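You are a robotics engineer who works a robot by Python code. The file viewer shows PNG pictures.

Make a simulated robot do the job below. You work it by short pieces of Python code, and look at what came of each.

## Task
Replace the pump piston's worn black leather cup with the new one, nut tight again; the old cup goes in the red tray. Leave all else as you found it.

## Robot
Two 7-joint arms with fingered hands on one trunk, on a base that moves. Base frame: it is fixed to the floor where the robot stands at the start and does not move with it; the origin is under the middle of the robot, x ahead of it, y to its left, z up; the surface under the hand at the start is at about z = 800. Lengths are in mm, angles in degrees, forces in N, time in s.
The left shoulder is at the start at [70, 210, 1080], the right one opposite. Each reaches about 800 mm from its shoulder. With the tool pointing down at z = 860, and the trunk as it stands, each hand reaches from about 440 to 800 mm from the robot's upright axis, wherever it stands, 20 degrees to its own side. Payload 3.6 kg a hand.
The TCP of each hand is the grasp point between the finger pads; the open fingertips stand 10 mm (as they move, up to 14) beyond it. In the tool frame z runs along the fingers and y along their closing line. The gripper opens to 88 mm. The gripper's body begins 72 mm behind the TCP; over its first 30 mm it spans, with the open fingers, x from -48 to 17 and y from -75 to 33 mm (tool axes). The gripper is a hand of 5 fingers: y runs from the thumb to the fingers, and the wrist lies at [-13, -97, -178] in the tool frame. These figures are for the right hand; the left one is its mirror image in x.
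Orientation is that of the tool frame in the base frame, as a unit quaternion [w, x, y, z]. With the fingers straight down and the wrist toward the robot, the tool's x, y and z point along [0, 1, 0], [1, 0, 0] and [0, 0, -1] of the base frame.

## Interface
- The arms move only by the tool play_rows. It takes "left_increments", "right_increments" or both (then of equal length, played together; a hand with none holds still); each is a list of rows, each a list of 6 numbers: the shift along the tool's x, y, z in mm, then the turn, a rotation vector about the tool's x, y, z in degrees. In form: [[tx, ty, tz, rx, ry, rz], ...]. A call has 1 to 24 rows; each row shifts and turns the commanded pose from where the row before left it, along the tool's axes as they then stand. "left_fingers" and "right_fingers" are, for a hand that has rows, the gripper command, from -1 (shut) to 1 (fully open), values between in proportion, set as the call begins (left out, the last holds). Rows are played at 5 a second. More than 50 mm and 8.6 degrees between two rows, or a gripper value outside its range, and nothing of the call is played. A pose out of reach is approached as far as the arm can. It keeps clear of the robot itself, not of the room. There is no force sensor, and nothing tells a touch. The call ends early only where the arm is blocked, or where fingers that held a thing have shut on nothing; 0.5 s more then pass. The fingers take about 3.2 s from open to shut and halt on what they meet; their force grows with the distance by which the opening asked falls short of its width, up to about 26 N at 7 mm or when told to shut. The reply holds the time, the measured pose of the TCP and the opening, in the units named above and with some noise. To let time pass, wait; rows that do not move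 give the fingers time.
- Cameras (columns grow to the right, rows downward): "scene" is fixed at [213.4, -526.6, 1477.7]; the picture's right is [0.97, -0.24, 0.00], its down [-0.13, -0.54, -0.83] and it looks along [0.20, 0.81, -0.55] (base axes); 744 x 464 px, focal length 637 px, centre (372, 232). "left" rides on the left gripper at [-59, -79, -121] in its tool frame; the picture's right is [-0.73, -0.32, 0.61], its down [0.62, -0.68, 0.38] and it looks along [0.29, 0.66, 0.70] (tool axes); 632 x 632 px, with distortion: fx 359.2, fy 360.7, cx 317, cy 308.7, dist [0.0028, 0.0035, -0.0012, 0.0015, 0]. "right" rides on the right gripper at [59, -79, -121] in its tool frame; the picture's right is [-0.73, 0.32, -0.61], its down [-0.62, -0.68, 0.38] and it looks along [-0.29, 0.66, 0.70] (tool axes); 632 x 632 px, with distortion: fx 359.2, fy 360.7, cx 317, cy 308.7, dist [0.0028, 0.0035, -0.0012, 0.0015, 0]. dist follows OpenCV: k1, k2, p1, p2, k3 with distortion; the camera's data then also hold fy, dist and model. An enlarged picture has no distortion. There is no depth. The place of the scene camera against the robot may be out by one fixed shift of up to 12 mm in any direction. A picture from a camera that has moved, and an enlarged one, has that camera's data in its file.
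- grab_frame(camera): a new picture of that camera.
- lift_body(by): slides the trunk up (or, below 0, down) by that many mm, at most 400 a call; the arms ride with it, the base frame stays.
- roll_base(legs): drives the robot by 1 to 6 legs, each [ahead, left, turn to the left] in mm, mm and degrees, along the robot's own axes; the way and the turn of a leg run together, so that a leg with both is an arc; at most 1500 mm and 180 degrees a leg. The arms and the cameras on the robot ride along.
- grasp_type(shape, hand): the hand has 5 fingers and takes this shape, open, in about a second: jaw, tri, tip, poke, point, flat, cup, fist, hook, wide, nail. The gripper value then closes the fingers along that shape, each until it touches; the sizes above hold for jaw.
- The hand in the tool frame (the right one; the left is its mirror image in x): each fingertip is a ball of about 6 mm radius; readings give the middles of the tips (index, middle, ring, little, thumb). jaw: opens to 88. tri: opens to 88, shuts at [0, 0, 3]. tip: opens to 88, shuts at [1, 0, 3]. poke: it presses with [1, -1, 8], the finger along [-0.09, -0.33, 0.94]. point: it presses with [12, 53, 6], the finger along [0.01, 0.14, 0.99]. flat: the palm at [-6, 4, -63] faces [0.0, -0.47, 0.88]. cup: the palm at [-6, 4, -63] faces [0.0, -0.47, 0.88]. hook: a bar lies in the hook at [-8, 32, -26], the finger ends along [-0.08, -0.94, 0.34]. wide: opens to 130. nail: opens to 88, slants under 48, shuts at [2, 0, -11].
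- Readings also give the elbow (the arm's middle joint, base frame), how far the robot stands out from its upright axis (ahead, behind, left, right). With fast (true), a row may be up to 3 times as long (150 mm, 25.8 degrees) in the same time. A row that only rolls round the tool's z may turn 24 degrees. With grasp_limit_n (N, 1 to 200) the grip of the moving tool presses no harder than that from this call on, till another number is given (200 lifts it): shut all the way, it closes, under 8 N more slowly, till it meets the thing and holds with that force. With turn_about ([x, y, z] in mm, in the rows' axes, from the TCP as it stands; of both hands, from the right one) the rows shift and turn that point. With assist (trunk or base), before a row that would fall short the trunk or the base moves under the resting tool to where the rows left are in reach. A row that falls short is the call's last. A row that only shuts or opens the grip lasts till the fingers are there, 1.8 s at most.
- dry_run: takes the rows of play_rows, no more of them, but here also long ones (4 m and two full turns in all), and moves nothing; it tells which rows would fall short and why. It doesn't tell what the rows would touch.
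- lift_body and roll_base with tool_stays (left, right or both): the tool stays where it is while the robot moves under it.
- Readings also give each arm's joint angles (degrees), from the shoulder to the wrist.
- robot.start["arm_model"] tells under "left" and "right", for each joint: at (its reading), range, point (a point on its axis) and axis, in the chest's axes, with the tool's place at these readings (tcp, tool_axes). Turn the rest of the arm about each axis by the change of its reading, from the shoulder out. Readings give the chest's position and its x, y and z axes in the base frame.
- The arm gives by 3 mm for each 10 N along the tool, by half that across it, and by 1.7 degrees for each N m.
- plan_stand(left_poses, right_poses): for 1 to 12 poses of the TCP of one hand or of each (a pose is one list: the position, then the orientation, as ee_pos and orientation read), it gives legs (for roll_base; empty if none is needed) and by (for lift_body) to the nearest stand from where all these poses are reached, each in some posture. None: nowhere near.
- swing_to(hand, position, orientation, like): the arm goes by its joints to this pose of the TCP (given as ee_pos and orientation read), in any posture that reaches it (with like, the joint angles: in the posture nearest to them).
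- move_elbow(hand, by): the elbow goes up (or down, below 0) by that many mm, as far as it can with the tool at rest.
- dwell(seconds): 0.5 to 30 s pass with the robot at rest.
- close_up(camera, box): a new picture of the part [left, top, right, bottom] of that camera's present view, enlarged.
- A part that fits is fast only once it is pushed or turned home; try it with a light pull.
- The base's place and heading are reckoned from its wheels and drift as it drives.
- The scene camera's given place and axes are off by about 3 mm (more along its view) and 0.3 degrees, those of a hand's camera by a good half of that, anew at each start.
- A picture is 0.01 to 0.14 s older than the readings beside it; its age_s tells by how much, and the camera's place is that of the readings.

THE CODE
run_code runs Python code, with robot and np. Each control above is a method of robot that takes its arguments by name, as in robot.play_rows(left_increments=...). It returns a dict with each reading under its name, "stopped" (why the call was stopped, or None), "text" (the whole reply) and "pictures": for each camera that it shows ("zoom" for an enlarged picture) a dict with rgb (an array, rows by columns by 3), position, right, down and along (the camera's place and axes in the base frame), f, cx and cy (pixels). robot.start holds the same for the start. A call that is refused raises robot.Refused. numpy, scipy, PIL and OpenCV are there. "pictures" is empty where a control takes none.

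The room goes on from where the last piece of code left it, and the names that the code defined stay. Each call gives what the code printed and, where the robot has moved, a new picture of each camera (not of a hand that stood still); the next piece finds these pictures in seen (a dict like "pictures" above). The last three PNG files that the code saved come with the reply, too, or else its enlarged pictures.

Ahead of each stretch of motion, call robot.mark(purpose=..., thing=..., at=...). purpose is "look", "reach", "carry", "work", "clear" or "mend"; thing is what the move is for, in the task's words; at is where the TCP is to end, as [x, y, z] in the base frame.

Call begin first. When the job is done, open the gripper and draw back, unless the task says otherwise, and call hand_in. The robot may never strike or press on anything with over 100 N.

Request:
begin()

```text
The code runs in /workdir/runs/start0.
t: 0.0
left_ee_pos: [468.2, 322.7, 1131.6]
left_orientation: [0.001, 0.706, 0.708, 0.0]
left_width: 87.9
left_shape: jaw
left_fingertips: [[-4.9, 48.9, 1.8], [9.5, 50.9, 3.3], [22.3, 50.7, 0.7], [36.4, 47.6, -15.9], [0.6, -49.3, 0.3]]
left_joint angles: [-6.6, 121.0, 31.0, 108.4, 106.7, -67.9, 34.4]
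left_elbow: [111.5, 467.9, 1247.3]
right_ee_pos: [489.6, -160.8, 1036.7]
right_orientation: [0.0, 0.708, 0.706, -0.001]
right_width: 87.3
right_shape: jaw
right_fingertips: [[5.4, 48.6, 2.6], [-8.7, 50.3, 3.9], [-22.8, 49.9, -0.7], [-36.7, 48.1, -16.5], [-0.6, -49.8, 1.2]]
right_joint angles: [118.8, 51.6, -97.2, 120.0, 78.6, -80.9, 69.8]
right_elbow: [262.2, -436.6, 1182.0]
trunk travel left (down, up): [-616.0, 324.0]
robot x, y, heading: [1.5, -2.9, -0.1]
stands out: [554.0, 267.0, 544.0, 497.0]
chest position: [2.4, 0.9, 1081.4]
chest axes: [[1.0, 0.0, -0.0022], [0.0, 1.0, -0.0004], [0.0022, 0.0004, 1.0]]
at 0 s; pictures: scene, right, left
```

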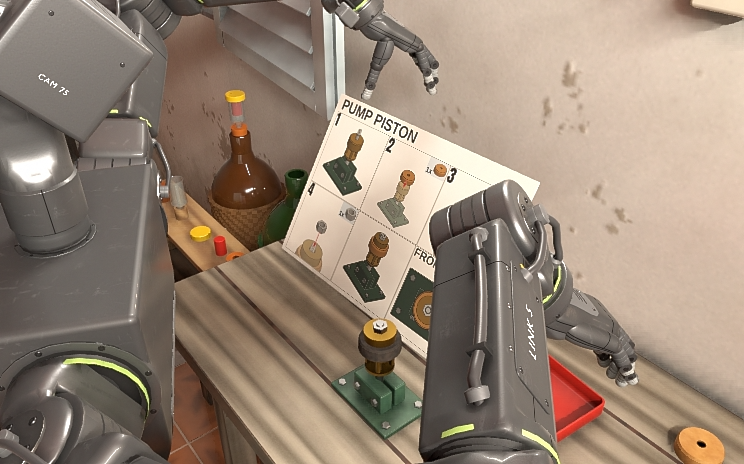

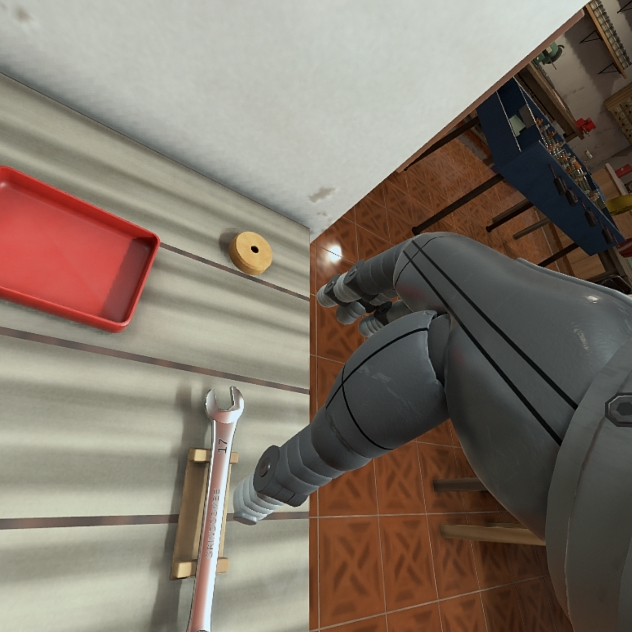

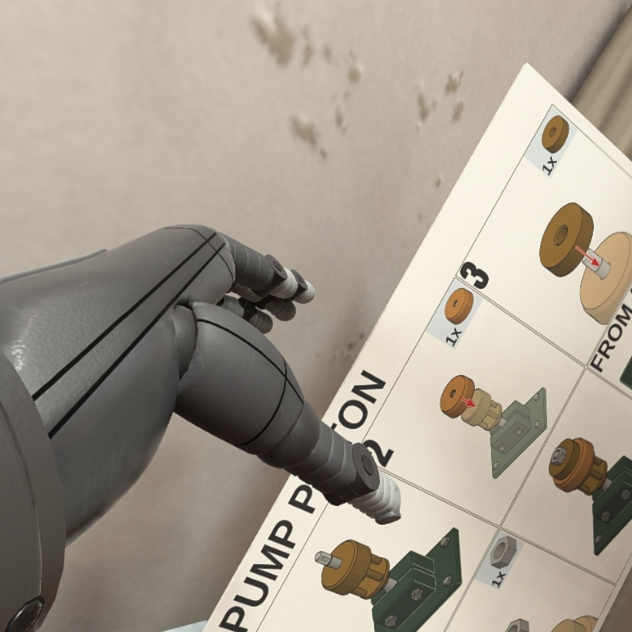

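```python
from PIL import Image
print(robot.start.keys())
for k,v in robot.start['pictures'].items():
    print(k,{a:b for a,b in v.items() if a!='rgb'})
print(robot.start['arm_model'])
def cu(cam,box,name):
    r=robot.close_up(camera=cam,box=box)
    p=r['pictures']['zoom']
    Image.fromarray(p['rgb']).save(name)
    return p
z1=cu('scene',[280,90,480,330],'a.png')
z2=cu('scene',[320,305,440,445],'b.png')
z3=cu('left',[300,300,632,632],'c.png')
print({a:b for a,b in z2.items() if a!='rgb'}, z2['rgb'].shape)
```

```text
dict_keys(['stopped', 'text', 't', 'left_ee_pos', 'left_orientation', 'left_width', 'left_shape', 'left_fingertips', 'left_joint angles', 'left_elbow', 'right_ee_pos', 'right_orientation', 'right_width', 'right_shape', 'right_fingertips', 'right_joint angles', 'right_elbow', 'trunk travel left (down, up)', 'robot x, y, heading', 'stands out', 'chest position', 'chest axes', 'pictures', 'arm_model'])
scene {'position': array([ 213.4, -526.6, 1477.7]), 'right': array([ 0.9709, -0.2397,  0.    ]), 'down': array([-0.1328, -0.5381, -0.8323]), 'along': array([ 0.1995,  0.8081, -0.5543]), 'f': 637.4, 'cx': 372.0, 'cy': 232.0, 'age_s': 0.056}
right {'position': array([ 411.8, -102.7, 1156.5]), 'right': array([ 0.3226, -0.7268,  0.6063]), 'down': array([-0.6833, -0.6221, -0.3821]), 'along': array([ 0.6549, -0.2911, -0.6974]), 'f': 359.2, 'cx': 317.0, 'cy': 308.7, 'fy': 360.7, 'dist': array([ 0.0028,  0.0035, -0.0012,  0.0015,  0.    ]), 'model': 'radial', 'age_s': 0.037}
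left {'position': array([ 389.8,  263.1, 1253.3]), 'right': array([-0.3203, -0.7268, -0.6077]), 'down': array([-0.6822,  0.622 , -0.3843]), 'along': array([ 0.6573,  0.2914, -0.6949]), 'f': 359.2, 'cx': 317.0, 'cy': 308.7, 'fy': 360.7, 'dist': array([ 0.0028,  0.0035, -0.0012,  0.0015,  0.    ]), 'model': 'radial', 'age_s': 0.032}
{'left': {'at': [-6.57, 120.99, 31.0, 108.35, 106.71, -67.91, 34.37], 'range': [[-66.0, 170.0], [-23.0, 147.0], [-147.0, 147.0], [2.0, 144.0], [-164.0, 164.0], [-81.0, 81.0], [-172.0, 172.0]], 'point': [[67.6, 141.9, 0.4], [67.6, 209.8, 0.4], [72.9, 288.7, 47.5], [111.6, 465.0, 167.4], [199.5, 437.7, 200.0], [365.3, 334.3, 232.4], [398.6, 334.4, 188.7]], 'axis': [[0.0, -1.0, -0.0004], [0.9937, 0.0, -0.1122], [-0.0578, -0.857, -0.512], [0.4294, 0.4417, -0.7878], [-0.8372, 0.5217, -0.1638], [-0.4478, -0.826, -0.3423], [-0.6057, -0.0013, 0.7957]], 'slides': [False, False, False, False, False, False, False], 'tcp': [463.0, 322.0, 55.1], 'tool_axes': [[-0.0018, 1.0, 0.0003], [1.0, 0.0018, 0.0049], [0.0049, 0.0003, -1.0]]}, 'right': {'at': [118.81, 51.57, -97.17, 120.01, 78.59, -80.89, 69.75], 'range': [[-66.0, 170.0], [-23.0, 147.0], [-147.0, 147.0], [2.0, 144.0], [-164.0, 164.0], [-81.0, 81.0], [-172.0, 172.0]], 'point': [[67.6, -142.8, 0.2], [67.6, -210.7, 0.2], [117.7, -282.8, 27.8], [256.1, -433.1, 100.1], [315.0, -357.6, 119.1], [388.1, -174.3, 135.1], [421.4, -174.3, 91.3]], 'axis': [[0.0, -1.0, -0.0004], [0.4838, 0.0004, -0.8752], [0.544, -0.7834, 0.3004], [-0.3944, 0.0772, 0.9157], [0.3692, 0.9258, 0.0809], [0.7469, -0.3474, 0.567], [0.6045, -0.0005, -0.7966]], 'slides': [False, False, False, False, False, False, False], 'tcp': [485.6, -161.7, -42.3], 'tool_axes': [[0.0014, 1.0, 0.0005], [1.0, -0.0014, 0.0034], [0.0034, 0.0005, -1.0]]}}
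{'position': array([ 213.4, -526.6, 1477.7]), 'right': array([ 0.9709, -0.2397,  0.    ]), 'down': array([-0.1328, -0.5381, -0.8323]), 'along': array([ 0.1995,  0.8081, -0.5543]), 'f': 2112.6, 'cx': 345.5, 'cy': -241.9, 'age_s': 0.056} (464, 744, 3)
at 0 s; pictures: a.png, b.png, c.png
```

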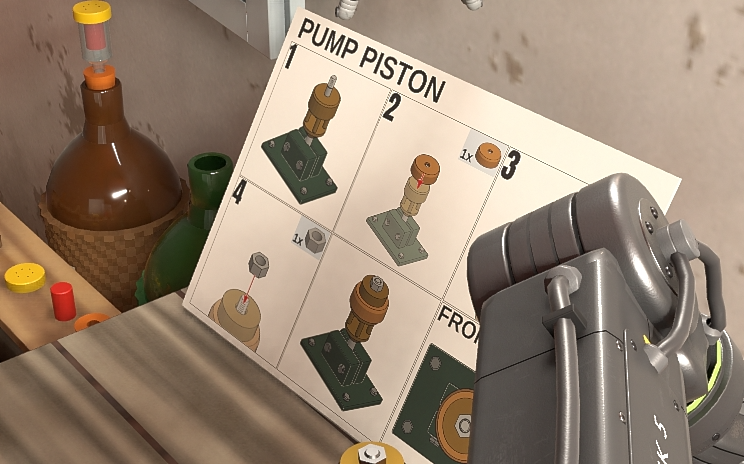

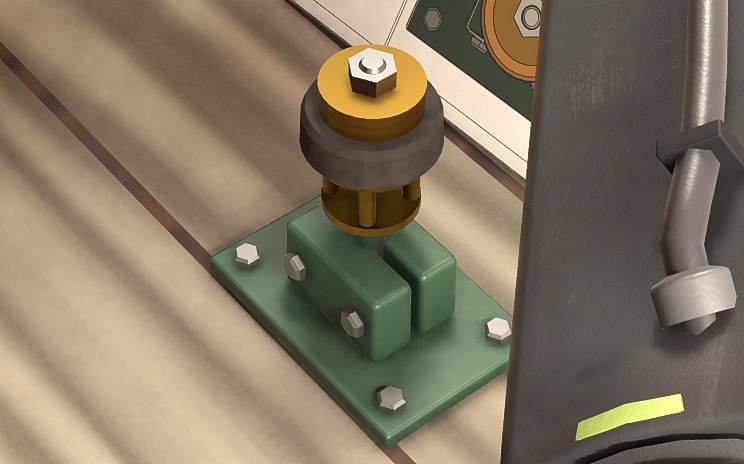

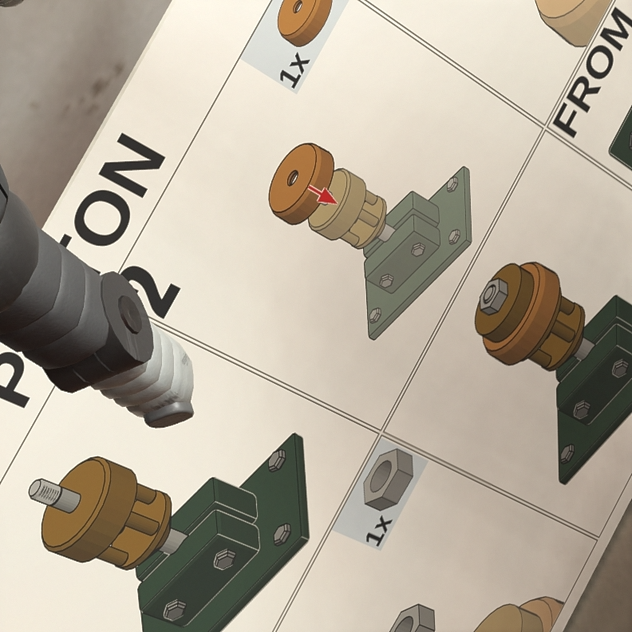

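```python
z1=cu('left',[460,80,632,360],'a.png')
z2=cu('right',[200,200,300,300],'b.png')
z3=cu('right',[90,370,350,632],'c.png')
```

```text
at 0 s; pictures: a.png, b.png, c.png
```

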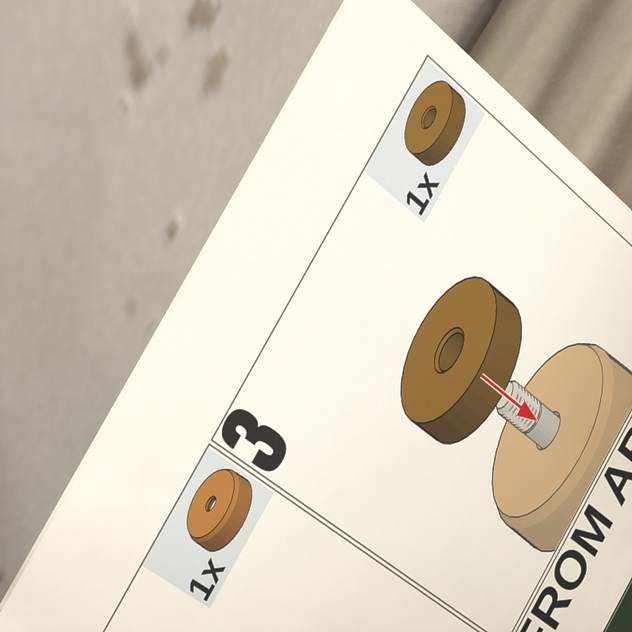

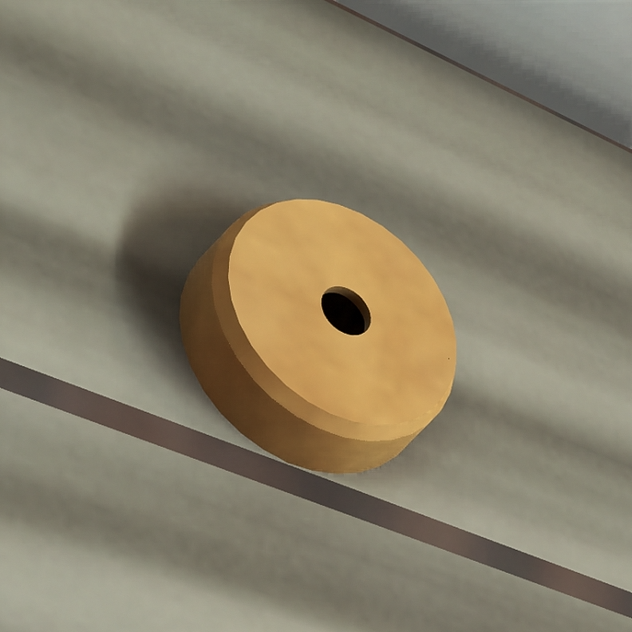

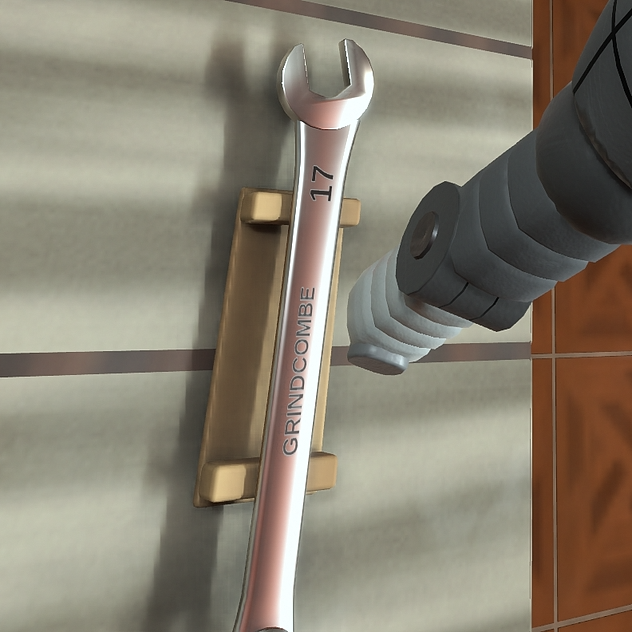

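```python
s1=cu('scene',[315,115,455,235],'a.png')
s2=cu('scene',[290,200,440,320],'b.png')
s3=cu('scene',[350,312,410,372],'c.png')
print({a:b for a,b in s3.items() if a!='rgb'})
```

```text
{'position': array([ 213.4, -526.6, 1477.7]), 'right': array([ 0.9709, -0.2397,  0.    ]), 'down': array([-0.1328, -0.5381, -0.8323]), 'along': array([ 0.1995,  0.8081, -0.5543]), 'f': 4929.3, 'cx': 310.1, 'cy': -618.7, 'age_s': 0.056}
at 0 s; pictures: a.png, b.png, c.png
```

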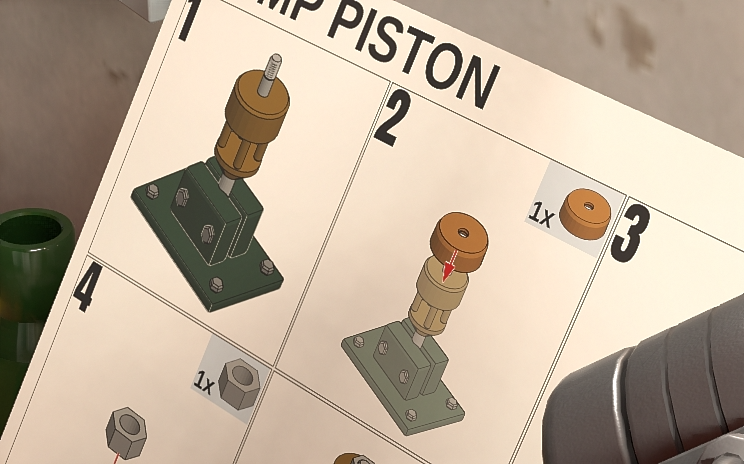

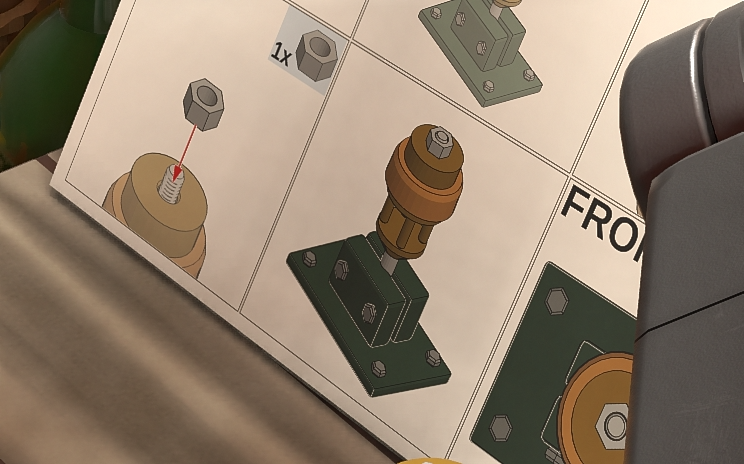

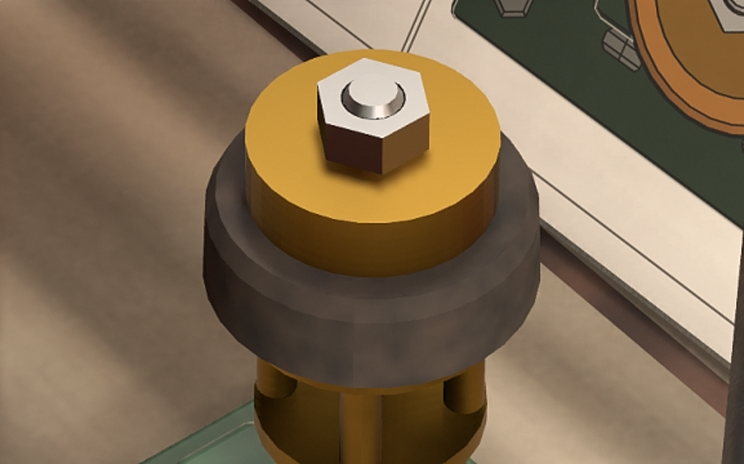

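```python
import cv2
from scipy.spatial.transform import Rotation as Rot
np.set_printoptions(precision=2,suppress=True)
def ray(p,u,v):
    fx=p['f']; fy=p.get('fy',fx)
    if 'dist' in p and p['dist'] is not None:
        K=np.array([[fx,0,p['cx']],[0,fy,p['cy']],[0,0,1.]])
        xy=cv2.undistortPoints(np.array([[[u,v]]],float),K,np.array(p['dist'],float))[0,0]
    else: xy=[(u-p['cx'])/fx,(v-p['cy'])/fy]
    d=np.array(p['right'])*xy[0]+np.array(p['down'])*xy[1]+np.array(p['along'])
    return np.array(p['position'],float),d/np.linalg.norm(d)
def onz(p,u,v,z):
    o,d=ray(p,u,v); return o+d*(z-o[2])/d[2]
def proj(p,X):
    X=np.atleast_2d(np.array(X,float))-np.array(p['position'])
    c=np.stack([X@p['right'],X@p['down'],X@p['along']],1)
    fx=p['f']; fy=p.get('fy',fx)
    K=np.array([[fx,0,p['cx']],[0,fy,p['cy']],[0,0,1.]])
    d=np.array(p['dist'],float) if p.get('dist') is not None else np.zeros(5)
    return cv2.projectPoints(c,np.zeros(3),np.zeros(3),K,d)[0][:,0]
def tri(rays):
    A=np.zeros((3,3));b=np.zeros(3)
    for o,d in rays:
        M=np.eye(3)-np.outer(d,d);A+=M;b+=M@o
    X=np.linalg.solve(A,b)
    return X,[float(np.linalg.norm(np.cross(X-o,d))) for o,d in rays]
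P0=robot.start['pictures']
nutS=s3; cupR=z2; spR=z3
t1=cu('scene',[664,404,744,464],'a.png')
t2=cu('scene',[530,340,650,460],'b.png')
t3=cu('right',[0,150,200,350],'c.png')
print(tri([ray(P0['scene'],701,440),ray(P0['right'],254.7,249.3)]))
print(tri([ray(P0['scene'],605,402),ray(P0['right'],159,238)]))
```

```text
(array([ 725.16, -129.96,  832.56]), [1.3354248243199247, 1.335424824319677])
(array([644.23, -48.46, 835.08]), [0.9976915009215659, 0.9976915009216206])
at 0 s; pictures: a.png, b.png, c.png
```

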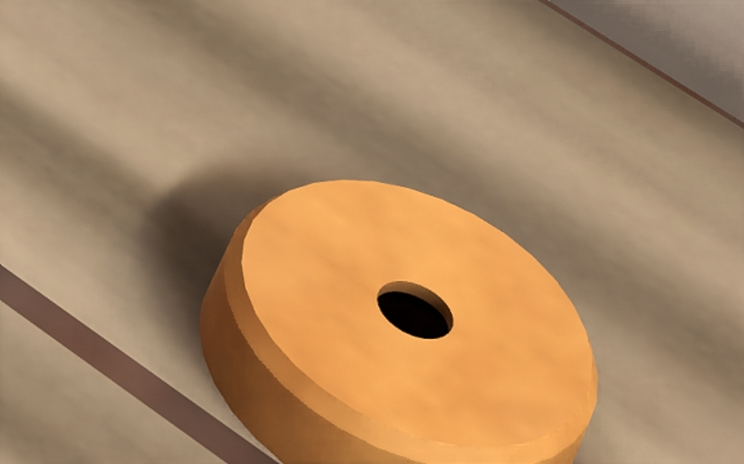

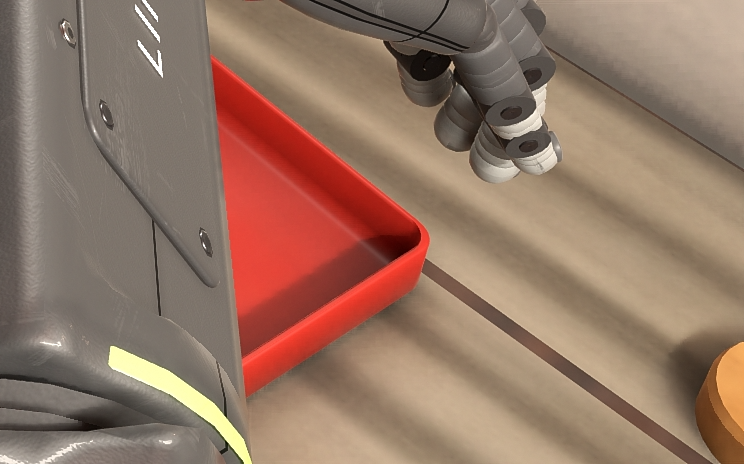

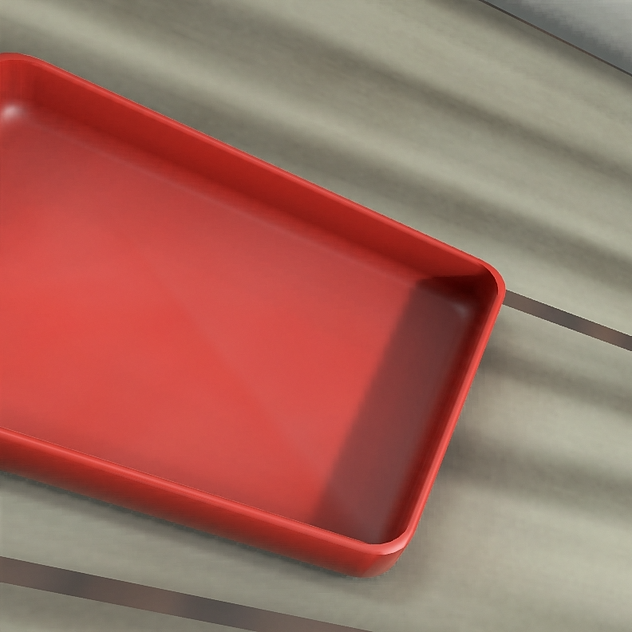

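```python
cupS=t1
X,e=tri([ray(cupS,415.5,309.5),ray(cupR,346,310.5)]);print(X,e)
def topdown(p,z,x0,x1,y0,y1,s=1.0):
    xs=np.arange(x1,x0,-1/s); ys=np.arange(y1,y0,-1/s)
    G=np.stack(np.meshgrid(xs,ys,indexing='ij'),-1).reshape(-1,2)
    X=np.c_[G,np.full(len(G),z)]
    Xc=X-np.array(p['position'])
    c=np.stack([Xc@p['right'],Xc@p['down'],Xc@p['along']],1)
    x=c[:,0]/c[:,2];y=c[:,1]/c[:,2]
    if p.get('dist') is not None:
        k1,k2,p1,p2,k3=p['dist'];r2=x*x+y*y;f=1+k1*r2+k2*r2*r2
        x,y=x*f+2*p1*x*y+p2*(r2+2*x*x),y*f+p1*(r2+2*y*y)+2*p2*x*y
    u=x*p['f']+p['cx'];v=y*p.get('fy',p['f'])+p['cy']
    u[c[:,2]<=0]=-1
    return cv2.remap(p['rgb'],u.reshape(len(xs),-1).astype('f4'),v.reshape(len(xs),-1).astype('f4'),cv2.INTER_LINEAR)
def grid(im,x0,x1,y0,y1,s,step):
    im=im.copy()
    for x in range(int(np.ceil(x0/step)*step),int(x1),step):
        r=int(round((x1-x)*s));cv2.line(im,(0,r),(im.shape[1],r),(0,255,255),1);cv2.putText(im,str(x),(2,r-2),0,0.4,(255,255,0),1)
    for y in range(int(np.ceil(y0/step)*step),int(y1),step):
        c=int(round((y1-y)*s));cv2.line(im,(c,0),(c,im.shape[0]),(0,255,255),1);cv2.putText(im,str(y),(c+2,12),0,0.4,(255,255,0),1)
    return im
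for n,k in (('a','scene'),('b','right')):
    Image.fromarray(grid(topdown(P0[k],808,200,900,-400,600,1),200,900,-400,600,1,100)).save(n+'.png')
# nut scale
hexpx=[(366,57.5),(420,72),(429.5,112),(383,138),(325.5,123),(317,83)]
for z in (900,920,940,960,980):
    H=np.array([onz(nutS,*q,z) for q in hexpx]);c=H.mean(0)
    print(z,c,np.linalg.norm(H-c,axis=1).mean()*np.sqrt(3),np.degrees(np.arctan2(*(H-c)[:,1::-1].T))%60)
```

```text
[ 728.79 -130.58  826.52] [0.35733014878855507, 0.3573301487885798]
900 [378.27  95.28 900.  ] 18.131226393131126 [22.77 24.84 24.91 24.5  24.22 25.41]
920 [372.56  73.75 920.  ] 17.503522519385957 [22.77 24.84 24.91 24.5  24.22 25.41]
940 [366.85  52.22 940.  ] 16.875818645640692 [22.77 24.84 24.91 24.5  24.22 25.41]
960 [361.15  30.69 960.  ] 16.248114771895448 [22.77 24.84 24.91 24.5  24.22 25.41]
980 [355.44   9.16 980.  ] 15.620410898150244 [22.77 24.84 24.91 24.5  24.22 25.41]
at 0 s; pictures: a.png, b.png
```

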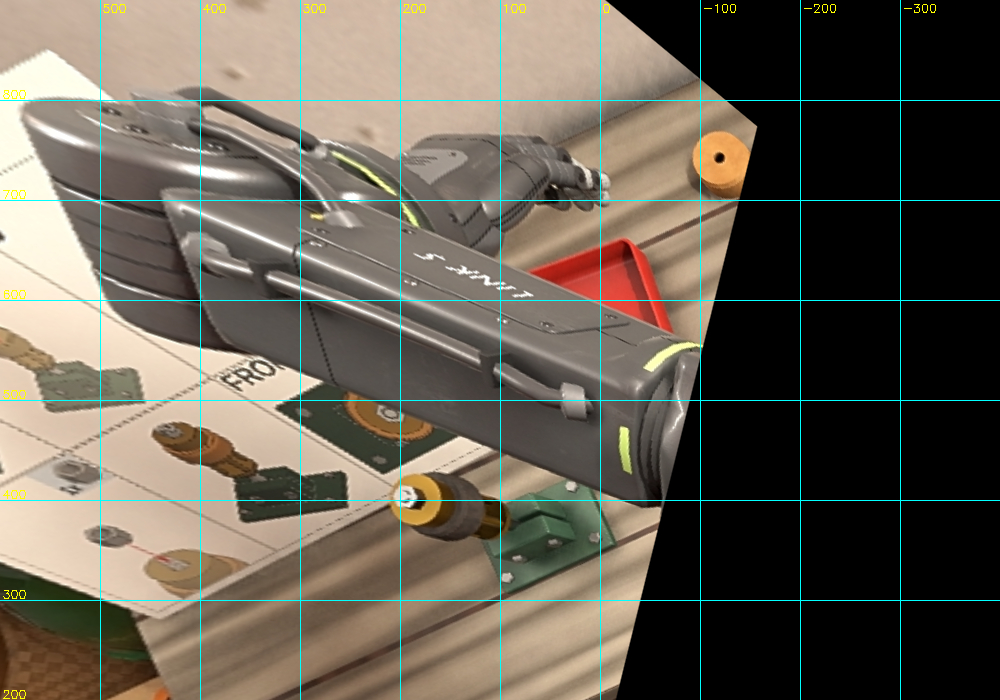

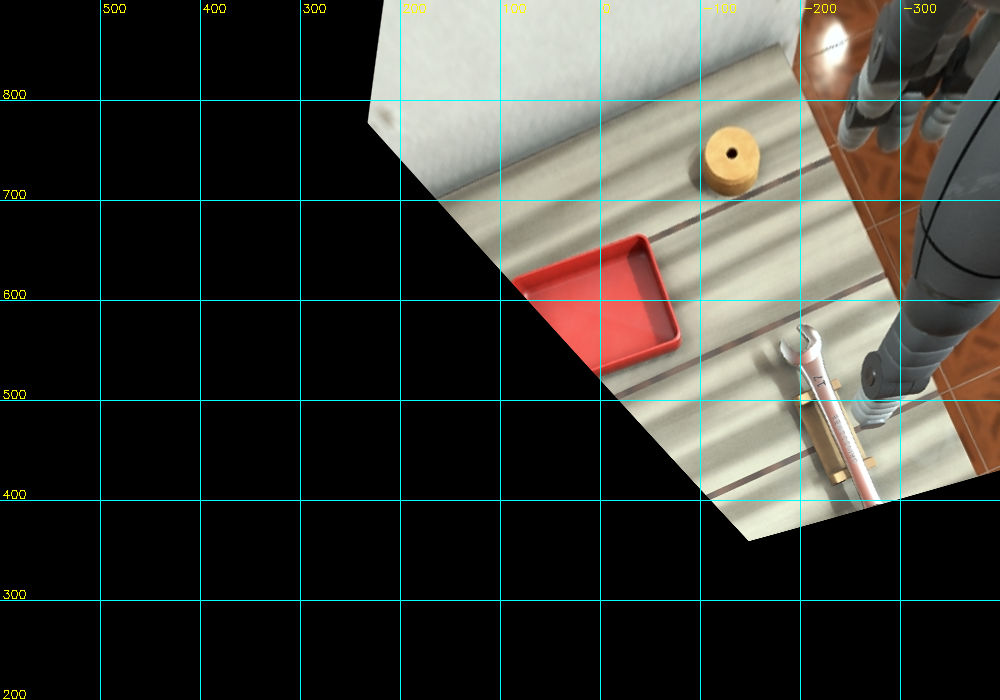

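```python
from scipy.optimize import least_squares
AM=robot.start['arm_model']
def rodr(a,t):
    K=np.array([[0,-a[2],a[1]],[a[2],0,-a[0]],[-a[1],a[0],0]]);return np.eye(3)+np.sin(t)*K+(1-np.cos(t))*K@K
MD={h:dict(at=np.array(AM[h]['at']),pt=np.array(AM[h]['point']),ax=np.array(AM[h]['axis'])/np.linalg.norm(AM[h]['axis'],axis=1)[:,None],tcp=np.array(AM[h]['tcp']),T=np.array(AM[h]['tool_axes']).T,rg=np.array(AM[h]['range'])) for h in AM}
def fk(h,q):
    m=MD[h];R=np.eye(3);t=np.zeros(3);pts=[];axs=[]
    for i in range(7):
        pts.append(R@m['pt'][i]+t);axs.append(R@m['ax'][i])
        Ri=rodr(m['ax'][i],np.radians(q[i]-m['at'][i]))
        t=t+R@(m['pt'][i]-Ri@m['pt'][i]);R=R@Ri
    return R@m['tcp']+t,R@m['T'],np.array(pts),np.array(axs)
R0=np.array([[0,1,0],[1,0,0],[0,0,-1.]])
def Rz(a): return Rot.from_euler('z',a,degrees=True).as_matrix()
def Ry_(yaw): return Rz(yaw)@R0
def ik(h,p,R,q0,margin=3,it=60):
    m=MD[h];q=np.array(q0,float);lo=m['rg'][:,0]+margin;hi=m['rg'][:,1]-margin;q=np.clip(q,lo,hi)
    for k in range(it):
        P,Rr,pts,axs=fk(h,q)
        e=np.r_[(p-P),200*Rot.from_matrix(R@Rr.T).as_rotvec()]
        if np.linalg.norm(e)<0.5:break
        J=np.vstack([np.cross(axs,P-pts).T,200*axs.T])
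        free=np.ones(7,bool)
        for _ in range(3):
            Jf=J*free
            dq=np.degrees(Jf.T@np.linalg.solve(Jf@Jf.T+100*np.eye(6),e))
            bad=((q<=lo+1e-6)&(dq<0))|((q>=hi-1e-6)&(dq>0))
            if not bad.any():break
            free&=~bad
        dq*=min(1,20/max(1e-9,np.abs(dq).max()))
        q=np.clip(q+dq,lo,hi)
    return q,np.linalg.norm(e),pts
print(tri([ray(P0['scene'],539,183),ray(P0['left'],527,63)]))
print(onz(P0['scene'],282,247,803))
for h in MD: print(fk(h,np.zeros(7))[:3])
def quat(R):
    x,y,z,w=Rot.from_matrix(R).as_quat();return [w,x,y,z]
def pose(p,R): return [float(a) for a in list(p)+quat(R)]
print(robot.plan_stand(right_poses=[pose([470,-235,825],Ry_(-66))])['text'])
print(robot.plan_stand(left_poses=[pose([368,56,935],Ry_(a)) for a in (-150,-120,-90,-60,-30,0)])['text'])
Image.fromarray(grid(topdown(spR,825,380,590,-300,-150,4),380,590,-300,-150,4,50)).save('a.png')
```

```text
(array([ 605.35,  134.83, 1067.63]), [2.7905155940809605, 2.7905155940806954])
[283.1  448.36 803.  ]
(array([  39.64,  197.47, -797.92]), array([[-0. ,  0.8, -0.6],
       [ 1. ,  0. ,  0. ],
       [ 0. , -0.6, -0.8]]), array([[  67.6 ,  141.9 ,    0.4 ],
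       [  67.6 ,  209.8 ,    0.4 ],
       [  67.79,  209.81,  -91.64],
       [  97.42,  209.87, -306.3 ],
       [  68.43,  209.91, -399.54],
       [  68.86,  209.91, -597.61],
       [  69.  ,  209.97, -652.55]]))
(array([  39.71, -197.67, -798.11]), array([[ 0. ,  0.8, -0.6],
       [ 1. ,  0. ,  0. ],
       [ 0. , -0.6, -0.8]]), array([[  67.6 , -142.8 ,    0.2 ],
       [  67.62, -210.7 ,    0.16],
       [  67.77, -210.65,  -91.87],
       [  97.36, -210.56, -306.57],
       [  68.45, -210.51, -399.82],
       [  68.87, -210.38, -597.81],
       [  69.03, -210.39, -652.83]]))
legs: []
by: 0.0
legs: []
by: 0.0
at 0 s; pictures: scene, a.png
```

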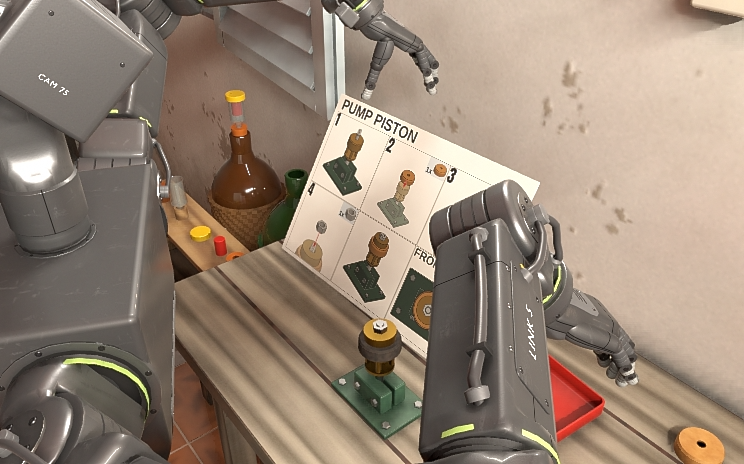

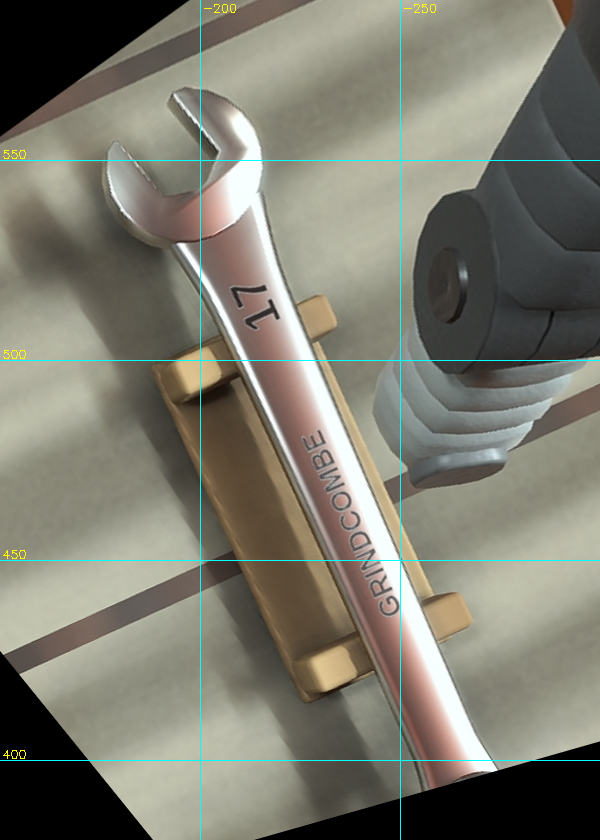

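```python
import time
CH=np.array(robot.start['chest position'])
rng=np.random.default_rng(0)
def sols(h,p,R,ch=CH,hd=0,n=12):
    pc=Rz(-hd)@(np.array(p,float)-ch);Rc=Rz(-hd)@R;out=[]
    for k in range(n):
        q0=MD[h]['at'] if k==0 else rng.uniform(MD[h]['rg'][:,0],MD[h]['rg'][:,1])
        q,e,pts=ik(h,pc,Rc,q0,it=40)
        if e<1: out.append((q,Rz(hd)@pts[3]+ch))
    return out
t=time.time()
for dz in (0,100,200,300):
  for dx in (0,-100):
    s=''
    for yaw in range(-240,121,20):
        s+='#' if sols('left',[368,56,935],Ry_(yaw),CH+[dx,0,dz],n=5) else '.'
    s2=''
    for yaw in range(-120,181,20):
        s2+='#' if sols('right',[470,-235,825],Ry_(yaw),CH+[dx,0,dz],n=5) else '.'
    print(dz,dx,'L -240..120',s,' Rspanner -120..180',s2)
print(time.time()-t)
```

```text
0 0 L -240..120 ....#.####...#.....  Rspanner -120..180 ..############..
0 -100 L -240..120 .....#########.##..  Rspanner -120..180 ..##########....
100 0 L -240..120 .####.####..#.###..  Rspanner -120..180 .##############.
100 -100 L -240..120 ....##.#.######....  Rspanner -120..180 .###########....
200 0 L -240..120 ###.##.#.####...#..  Rspanner -120..180 .###############
200 -100 L -240..120 ....###..####....#.  Rspanner -120..180 .##########.....
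300 0 L -240..120 ##.#.#.####.###...#  Rspanner -120..180 ############....
300 -100 L -240..120 .....##########.#..  Rspanner -120..180 ...######.......
11.457224369049072
at 0 s; pictures: none, as the robot has not moved
```

```python
def q2R(q): return Rot.from_quat([q[1],q[2],q[3],q[0]]).as_matrix()
ST=robot.start
def meas(h,r=None):
    r=r or ST
    return np.array(r[h+'_ee_pos'],float),q2R(r[h+'_orientation'])
CMD={h:(meas(h)[0],R0.copy()) for h in ('left','right')}
def incs(p0,Ra,poses):
    rows=[];p0=np.array(p0,float)
    for p,R in poses:
        p=np.array(p,float)
        rows.append([float(a) for a in np.r_[Ra.T@(p-p0),Rot.from_matrix(Ra.T@R).as_rotvec(degrees=True)]]);p0,Ra=p,R
    return rows
def dry(h,poses):
    r=robot.dry_run(**{h+'_increments':incs(*CMD[h],poses)});return r
N=np.array([368,56,935.])
for sgn in (-1,1):
    ys=[-60+sgn*15*i for i in range(12)]
    r=dry('left',[(N+[0,0,80],Ry_(-60))]+[(N,Ry_(y)) for y in ys]);print(ys);print(r['text']);print(r.keys())
r=dry('right',[([470,-235,900],Ry_(-66)),([470,-235,825],Ry_(-66)),([470,-235,950],Ry_(-60)),(N+[-35,-95,0],Ry_(-20)),(N+[0,-100,0],Ry_(0)),(N+[50,-87,0],Ry_(30)),(N+[87,-50,0],Ry_(60))]);print(r['text'])
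```

```text
[-60, -75, -90, -105, -120, -135, -150, -165, -180, -195, -210, -225]
left hand would fall short: row 8, 9, 10, 11, 12, 13 (row 8: joint 1, 2 at its end (1 is at the shoulder); short by 2.0 mm and 4.0 degrees; another posture of the arm reaches the last pose; with assist the robot looks for a place from which the rows are in reach)
left fingertips at the last pose, as now bent (base frame): [[336.0, 94.0, 935.0], [326.0, 84.0, 934.0], [316.0, 75.0, 937.0], [308.0, 64.0, 953.0], [403.0, 20.0, 936.0]]
dict_keys(['stopped', 'text', 'left hand would fall short', 'left fingertips at the last pose, as now bent (base frame)', 'pictures'])
[-60, -45, -30, -15, 0, 15, 30, 45, 60, 75, 90, 105]
left hand would fall short: row 6, 7, 8, 9, 10, 11, 12, 13 (row 6: joint 2, 4, 6 at its end (1 is at the shoulder); short by 1.0 mm and 5.0 degrees; another posture of the arm reaches the last pose; with assist the robot looks for a place from which the rows are in reach)
left fingertips at the last pose, as now bent (base frame): [[359.0, 104.0, 935.0], [346.0, 101.0, 934.0], [332.0, 98.0, 937.0], [320.0, 93.0, 953.0], [380.0, 7.0, 936.0]]
dict_keys(['stopped', 'text', 'left hand would fall short', 'left fingertips at the last pose, as now bent (base frame)', 'pictures'])
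every row is in reach
right fingertips at the last pose, as now bent (base frame): [[475.0, 50.0, 932.0], [488.0, 44.0, 931.0], [500.0, 37.0, 934.0], [510.0, 29.0, 950.0], [430.0, -38.0, 933.0]]
at 0 s; pictures: scene
```

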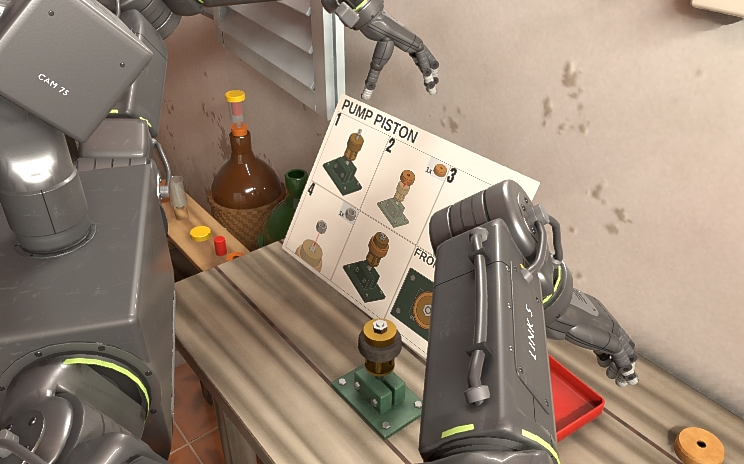

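```python
def track(h,q,poses,ch,hd=0):
    out=[]
    for p,R in poses:
        q,e,pts=ik(h,Rz(-hd)@(np.array(p,float)-ch),Rz(-hd)@R,q,it=80)
        if e>1: break
        out.append((q.copy(),Rz(hd)@pts[3]+ch,Rz(hd)@pts[5]+ch))
    return out
def lerp(a,b,n):
    rv=Rot.from_matrix(b[1]@a[1].T).as_rotvec()
    return [(np.array(a[0])+(np.array(b[0])-np.array(a[0]))*k/n,Rot.from_rotvec(rv*k/n).as_matrix()@a[1]) for k in range(1,n+1)]
for h,y0 in (('left',-70),('right',70)):
  for dx,dy in ((0,0),(-50,0),(0,-100)):
    for dz in (0,50,100,150,200,250,300):
        ch=CH+[dx,dy,dz]
        o=track(h,MD[h]['at'],lerp((CMD[h][0]+[dx,dy,dz],R0),(N,Ry_(y0)),10),ch)
        if len(o)<10: print(h,dx,dz,'no');continue
        q=o[-1][0]
        a=track(h,q,[(N,Ry_(y0+5*i)) for i in range(1,50)],ch);b=track(h,q,[(N,Ry_(y0-5*i)) for i in range(1,50)],ch)
        print(h,dx,dy,dz,y0-5*len(b),y0+5*len(a),b[-1][0].round(),a[-1][0].round())
for dz in (0,50,100,150,200):
    print(dz,[len(sols('right',[728,-130,815],Ry_(y),CH+[0,0,dz],n=3)) for y in (-30,0,30,60,90)])
```

```text
left 0 0 0 -130 -50 [-63. 143.  63. 112. 145. -60. -78.] [-39. 144.  44. 140.  71. -28.  62.]
left 0 0 50 -120 -50 [-63. 144.  54. 116. 143. -45. -74.] [-58. 139.  52. 141.  56. -39.  66.]
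left 0 0 100 -95 -50 [-63. 143.  44. 124. 123. -21. -42.] [-63. 143.  44. 139.  38. -37.  79.]
left 0 150 no
left 0 200 no
left 0 250 no
left 0 300 no
left -50 0 0 -115 -15 [-63. 144.  61. 106. 145. -55. -70.] [-59. 144.  66. 135.  65. -65.  91.]
left -50 0 50 -100 -25 [-63. 143.  52. 112. 139. -38. -58.] [-63. 144.  57. 135.  54. -55.  88.]
Traceback (most recent call last):
  File "code9", line 20, in <module>
    print(h,dx,dy,dz,y0-5*len(b),y0+5*len(a),b[-1][0].round(),a[-1][0].round())
                                             ~^^^^
IndexError: list index out of range
at 0 s; pictures: none, as the robot has not moved
```

```python
Z={h:fk(h,np.zeros(7)) for h in MD}
for h in Z: print(Z[h][3].round(3))
def wrap(a): return (a+180)%360-180
def dec3(R,a1,a2,a3):
    # R=rot(a1,t1)rot(a2,t2)rot(a3,t3), vectorised, axes = signed coordinate axes
    nm='XYZ';ii=[int(np.argmax(abs(a))) for a in (a1,a2,a3)];sg=np.array([np.sign(a[i]) for a,i in zip((a1,a2,a3),ii)])
    e=Rot.from_matrix(R).as_euler(''.join(nm[i] for i in ii),degrees=True)
    e2=e.copy();e2[:,0]+=180;e2[:,2]+=180
    e2[:,1]=-e[:,1] if ii[0]==ii[2] else 180-e[:,1]
    return wrap(e*sg),wrap(e2*sg)
SW=np.arange(-180,180,4.)
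TAB={}
for h in MD:
    _,_,pt,ax=Z[h];q4=np.arange(20,150,0.25)
    W=np.array([pt[3]+rodr(ax[3],np.radians(a))@(pt[5]-pt[3])-pt[1] for a in q4]);TAB[h]=(q4,np.linalg.norm(W,axis=1))
def allik(h,p,R):
    T0,Rt0,pt,ax=Z[h];S=pt[1];Rw=R@Rt0.T;W=p+Rw@(pt[5]-T0)-S;L=np.linalg.norm(W)
    q4s,Ls=TAB[h]
    if L>Ls[0] or L<Ls[-1]: return None
    q4=np.interp(-L,-Ls,q4s);R4=rodr(ax[3],np.radians(q4));W0=pt[3]+R4@(pt[5]-pt[3])-S;E0=pt[3]-S
    def fr(w,e):
        a=w/np.linalg.norm(w);b=e-a*(a@e);b/=np.linalg.norm(b);return np.c_[a,b,np.cross(a,b)]
    Rs0=fr(W,np.array([0,0,-1.]))@fr(W0,E0).T
    Rs=Rot.from_rotvec(np.outer(np.radians(SW)*(1 if h=='left' else -1),W/L)).as_matrix()@Rs0
    A=dec3(Rs,*ax[:3]);B=dec3(np.transpose(Rs@R4,(0,2,1))@Rw,*ax[4:])
    Q=np.array([np.c_[a,np.full(len(SW),q4),b] for a in A for b in B])
    rg=MD[h]['rg'];mg=np.minimum(Q-rg[:,0],rg[:,1]-Q).min(-1)
    return Q,mg,Rs@E0+S
def fmap(h,p,ch,yaws,hd=0):
    im=np.zeros((len(SW),len(yaws),3),'u1')
    for j,y in enumerate(yaws):
        o=allik(h,Rz(-hd)@(np.array(p)-ch),Ry_(y-hd))
        if o is None: continue
        Q,mg,E=o
        im[:,j]=40
        for b in range(4):
            ok=mg[b]>2
            for i in np.where(ok)[0]:
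                im[i,j,0 if Q[b,i,5]<0 else 1]=min(255,120+mg[b,i]*6)
    return im
yaws=np.arange(-270,91,4.)
rows=[]
for dx in (0,-60,-120):
    rows.append(np.hstack([np.pad(fmap('left',N,CH+[dx,0,dz],yaws),((1,1),(1,1),(0,0)),constant_values=255) for dz in (0,80,160,240,320)]))
for dx in (0,-60):
    rows.append(np.hstack([np.pad(fmap('right',N,CH+[dx,0,dz],-yaws),((1,1),(1,1),(0,0)),constant_values=255) for dz in (0,80,160,240,320)]))
Image.fromarray(cv2.resize(np.vstack(rows),None,fx=2,fy=2,interpolation=0)).save('a.png')
```

```text
[[ 0. -1. -0.]
 [ 1. -0.  0.]
 [-0. -0.  1.]
 [-0. -1. -0.]
 [-0. -0.  1.]
 [-0. -1. -0.]
 [-0. -0.  1.]]
[[ 0. -1. -0.]
 [-1.  0. -0.]
 [ 0.  0. -1.]
 [ 0. -1. -0.]
 [ 0.  0. -1.]
 [-0. -1. -0.]
 [ 0.  0. -1.]]
at 0 s; pictures: a.png
```

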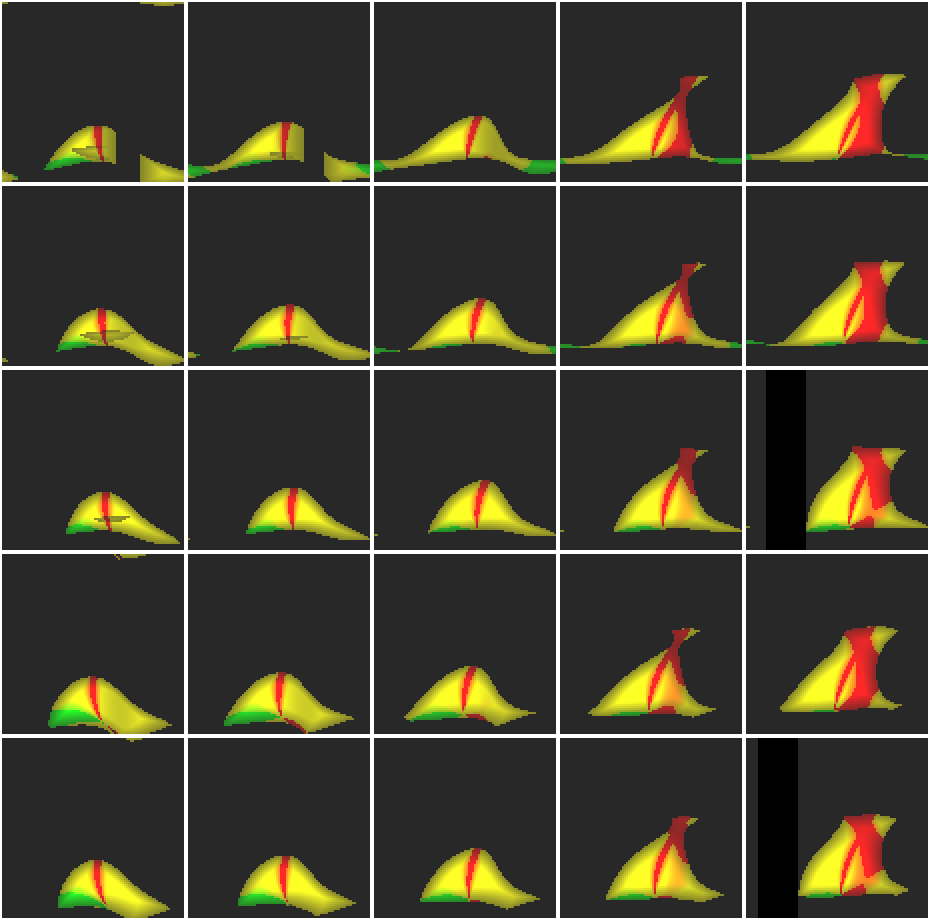

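```python
def best(h,p,ch,yaws,sh=None):
    for y in yaws:
        o=allik(h,np.array(p)-ch,Ry_(y))
        if o is None: print(y,'far');continue
        Q,mg,E=o;s=f'{y:5.0f}'
        for b in range(4):
            if Q[b,0,5]<0:
                i=np.argmax(mg[b])
                ok=SW[mg[b]>1]
                if mg[b,i]>0: s+=f' | b{b} sw{SW[i]:.0f} ({ok.min():.0f}..{ok.max():.0f}) m{mg[b,i]:.0f} {Q[b,i].round().astype(int)}'
        print(s)
for dz in (100,240):
    print(dz);best('left',N,CH+[0,0,dz],range(-216,31,20))
for dz in (0,100,170,240,300):
  for sgn in (-1,1):
    ys=[-80+sgn*10*i for i in range(16)]
    r=dry('left',[(N+[0,0,80-dz],Ry_(-80))]+[(N-[0,0,dz],Ry_(y)) for y in ys]);print(dz,sgn,r['text'].split('\n')[0][:200])
```

```text
100
 -216 | b0 sw148 (140..156) m6 [ 121   -3 -140   98  148  -75 -158]
 -196 | b0 sw140 (128..152) m7 [ 117    5 -137   97  150  -74 -143]
 -176 | b0 sw132 (112..144) m12 [ 113   14 -133   99  150  -69 -126]
 -156 | b0 sw124 (96..140) m18 [ 110   23 -129  103  146  -62 -108]
 -136 | b0 sw112 (80..136) m25 [ 103   34 -119  109  135  -56  -85]
Traceback (most recent call last):
  File "code11", line 14, in <module>
    print(dz);best('left',N,CH+[0,0,dz],range(-216,31,20))
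              ~~~~^^^^^^^^^^^^^^^^^^^^^^^^^^^^^^^^^^^^^^^^
  File "code11", line 11, in best
    if mg[b,i]>0: s+=f' | b{b} sw{SW[i]:.0f} ({ok.min():.0f}..{ok.max():.0f}) m{mg[b,i]:.0f} {Q[b,i].round().astype(int)}'
                                               ~~~~~~^^
ValueError: zero-size array to reduction operation minimum which has no identity
at 0 s; pictures: none, as the robot has not moved
```

```python
def best(h,p,ch,yaws,sh=None):
    for y in yaws:
        o=allik(h,np.array(p)-ch,Ry_(y))
        if o is None: print(y,'far');continue
        Q,mg,E=o;s=f'{y:5.0f}'
        for b in range(4):
            if Q[b,0,5]<0:
                i=np.argmax(mg[b])
                ok=SW[mg[b]>0]
                if mg[b,i]>0: s+=f' | b{b} sw{SW[i]:.0f} ({ok.min():.0f}..{ok.max():.0f}) m{mg[b,i]:.0f} {Q[b,i].round().astype(int)}'
        print(s)
for dz in (100,240):
    print(dz);best('left',N,CH+[0,0,dz],range(-216,31,20))
for dz in (0,100,240):
  for sgn in (-1,1):
    ys=[-80+sgn*10*i for i in range(16)]
    r=dry('left',[(N+[0,0,80-dz],Ry_(-80))]+[(N-[0,0,dz],Ry_(y)) for y in ys]);print(dz,sgn,r['text'].split('\n')[0][:200])
```

```text
100
 -216 | b0 sw148 (136..156) m6 [ 121   -3 -140   98  148  -75 -158]
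 -196 | b0 sw140 (128..152) m7 [ 117    5 -137   97  150  -74 -143]
 -176 | b0 sw132 (112..144) m12 [ 113   14 -133   99  150  -69 -126]
 -156 | b0 sw124 (92..140) m18 [ 110   23 -129  103  146  -62 -108]
 -136 | b0 sw112 (80..136) m25 [ 103   34 -119  109  135  -56  -85]
 -116 | b0 sw100 (68..136) m28 [  93   43 -107  116  117  -52  -57] | b2 sw124 (124..124) m0 [-65 147  46 116 143 -35 -76]
  -96 | b0 sw80 (60..136) m20 [ 68  49 -78 124  91 -60 -27] | b2 sw124 (120..128) m3 [-63 143  44 124 125 -22 -45]
  -76 | b0 sw68 (56..132) m13 [ 50  48 -61 131  70 -68  -2] | b2 sw124 (120..128) m5 [-61 142  42 131  74 -18  21]
  -56 | b0 sw68 (56..136) m7 [ 50  48 -63 137  53 -72  25] | b2 sw124 (120..128) m4 [-61 143  42 137  40 -30  72]
  -36 | b0 sw76 (72..140) m3 [ 62  47 -79 141  40 -77  57] | b2 sw120 (120..120) m0 [-66 145  48 141  36 -50  93]
  -16 | b0 sw104 (100..152) m2 [  98   35 -115  142   40  -77  102]
    4 | b0 sw124 (120..168) m4 [ 114   18 -128  140   51  -77  135]
   24 | b0 sw140 (132..176) m9 [ 125    3 -133  135   69  -71  156]
240
 -216 | b0 sw132 (120..144) m8 [  94   -1 -138   86  127  -73 -150]
 -196 | b0 sw128 (112..140) m11 [  92    5 -135   85  132  -70 -139]
 -176 | b0 sw124 (96..140) m15 [  91   12 -132   87  134  -64 -126]
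 -156 | b0 sw116 (84..140) m22 [  87   21 -125   91  130  -58 -110]
 -136 | b0 sw108 (68..136) m29 [  82   30 -118   97  122  -50  -90]
 -116 | b0 sw100 (56..136) m37 [  75   38 -110  104  107  -43  -66]
  -96 | b0 sw84 (40..132) m33 [ 57  45 -90 111  81 -46 -37]
  -76 | b0 sw68 (28..132) m26 [ 36  45 -68 118  57 -53 -13]
  -56 | b0 sw60 (16..128) m21 [ 26  43 -62 123  36 -58  12]
  -36 | b0 sw68 (-12..128) m17 [ 38  44 -79 127  18 -63  49]
  -16 | b0 sw112 (-32..128) m12 [  86   25 -134  127   16  -69  116]
    4 | b0 sw-28 (-36..132) m7 [-20 -15 -23 126 -31 -74  13]
   24 | b0 sw132 (-36..140) m4 [  98   -2 -143  121   49  -76  164]
0 -1 left hand would fall short: row 9, 10, 11, 12, 13, 14, 15, 16, 17 (row 9: joint 1, 2 at its end (1 is at the shoulder); short by 2.0 mm and 4.0 degrees; another posture of the arm reaches the last pos
0 1 left hand would fall short: row 10, 11, 12, 13, 14, 15, 16, 17 (row 10: joint 2, 4, 6 at its end (1 is at the shoulder); short by 2.0 mm and 5.0 degrees; another posture of the arm reaches the last po
100 -1 left hand would fall short: row 7, 8, 9, 10, 11, 12, 13, 14, 15, 16, 17 (row 7: joint 1, 2 at its end (1 is at the shoulder); short by 2.0 mm and 9.0 degrees; another posture of the arm reaches the la
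100 1 left hand would fall short: row 8, 9, 10, 11, 12, 13, 14, 15, 16, 17 (row 8: joint 1, 2, 4 at its end (1 is at the shoulder); short by 4.0 mm and 7.0 degrees; another posture of the arm reaches the la
240 -1 left hand would fall short: row 1, 2, 3, 4, 5, 6, 7, 8, 9, 10, 11, 12, 13, 14, 15, 16, 17 (row 1: joint 1, 2 at its end (1 is at the shoulder); short by 9.0 mm and 2.0 degrees; another posture of the 
240 1 left hand would fall short: row 1, 2, 3, 4, 5, 6, 7, 8, 9, 10, 11, 12, 13, 14, 15, 16, 17 (row 1: joint 1, 2 at its end (1 is at the shoulder); short by 9.0 mm and 2.0 degrees; another posture of the
at 0 s; pictures: scene
```

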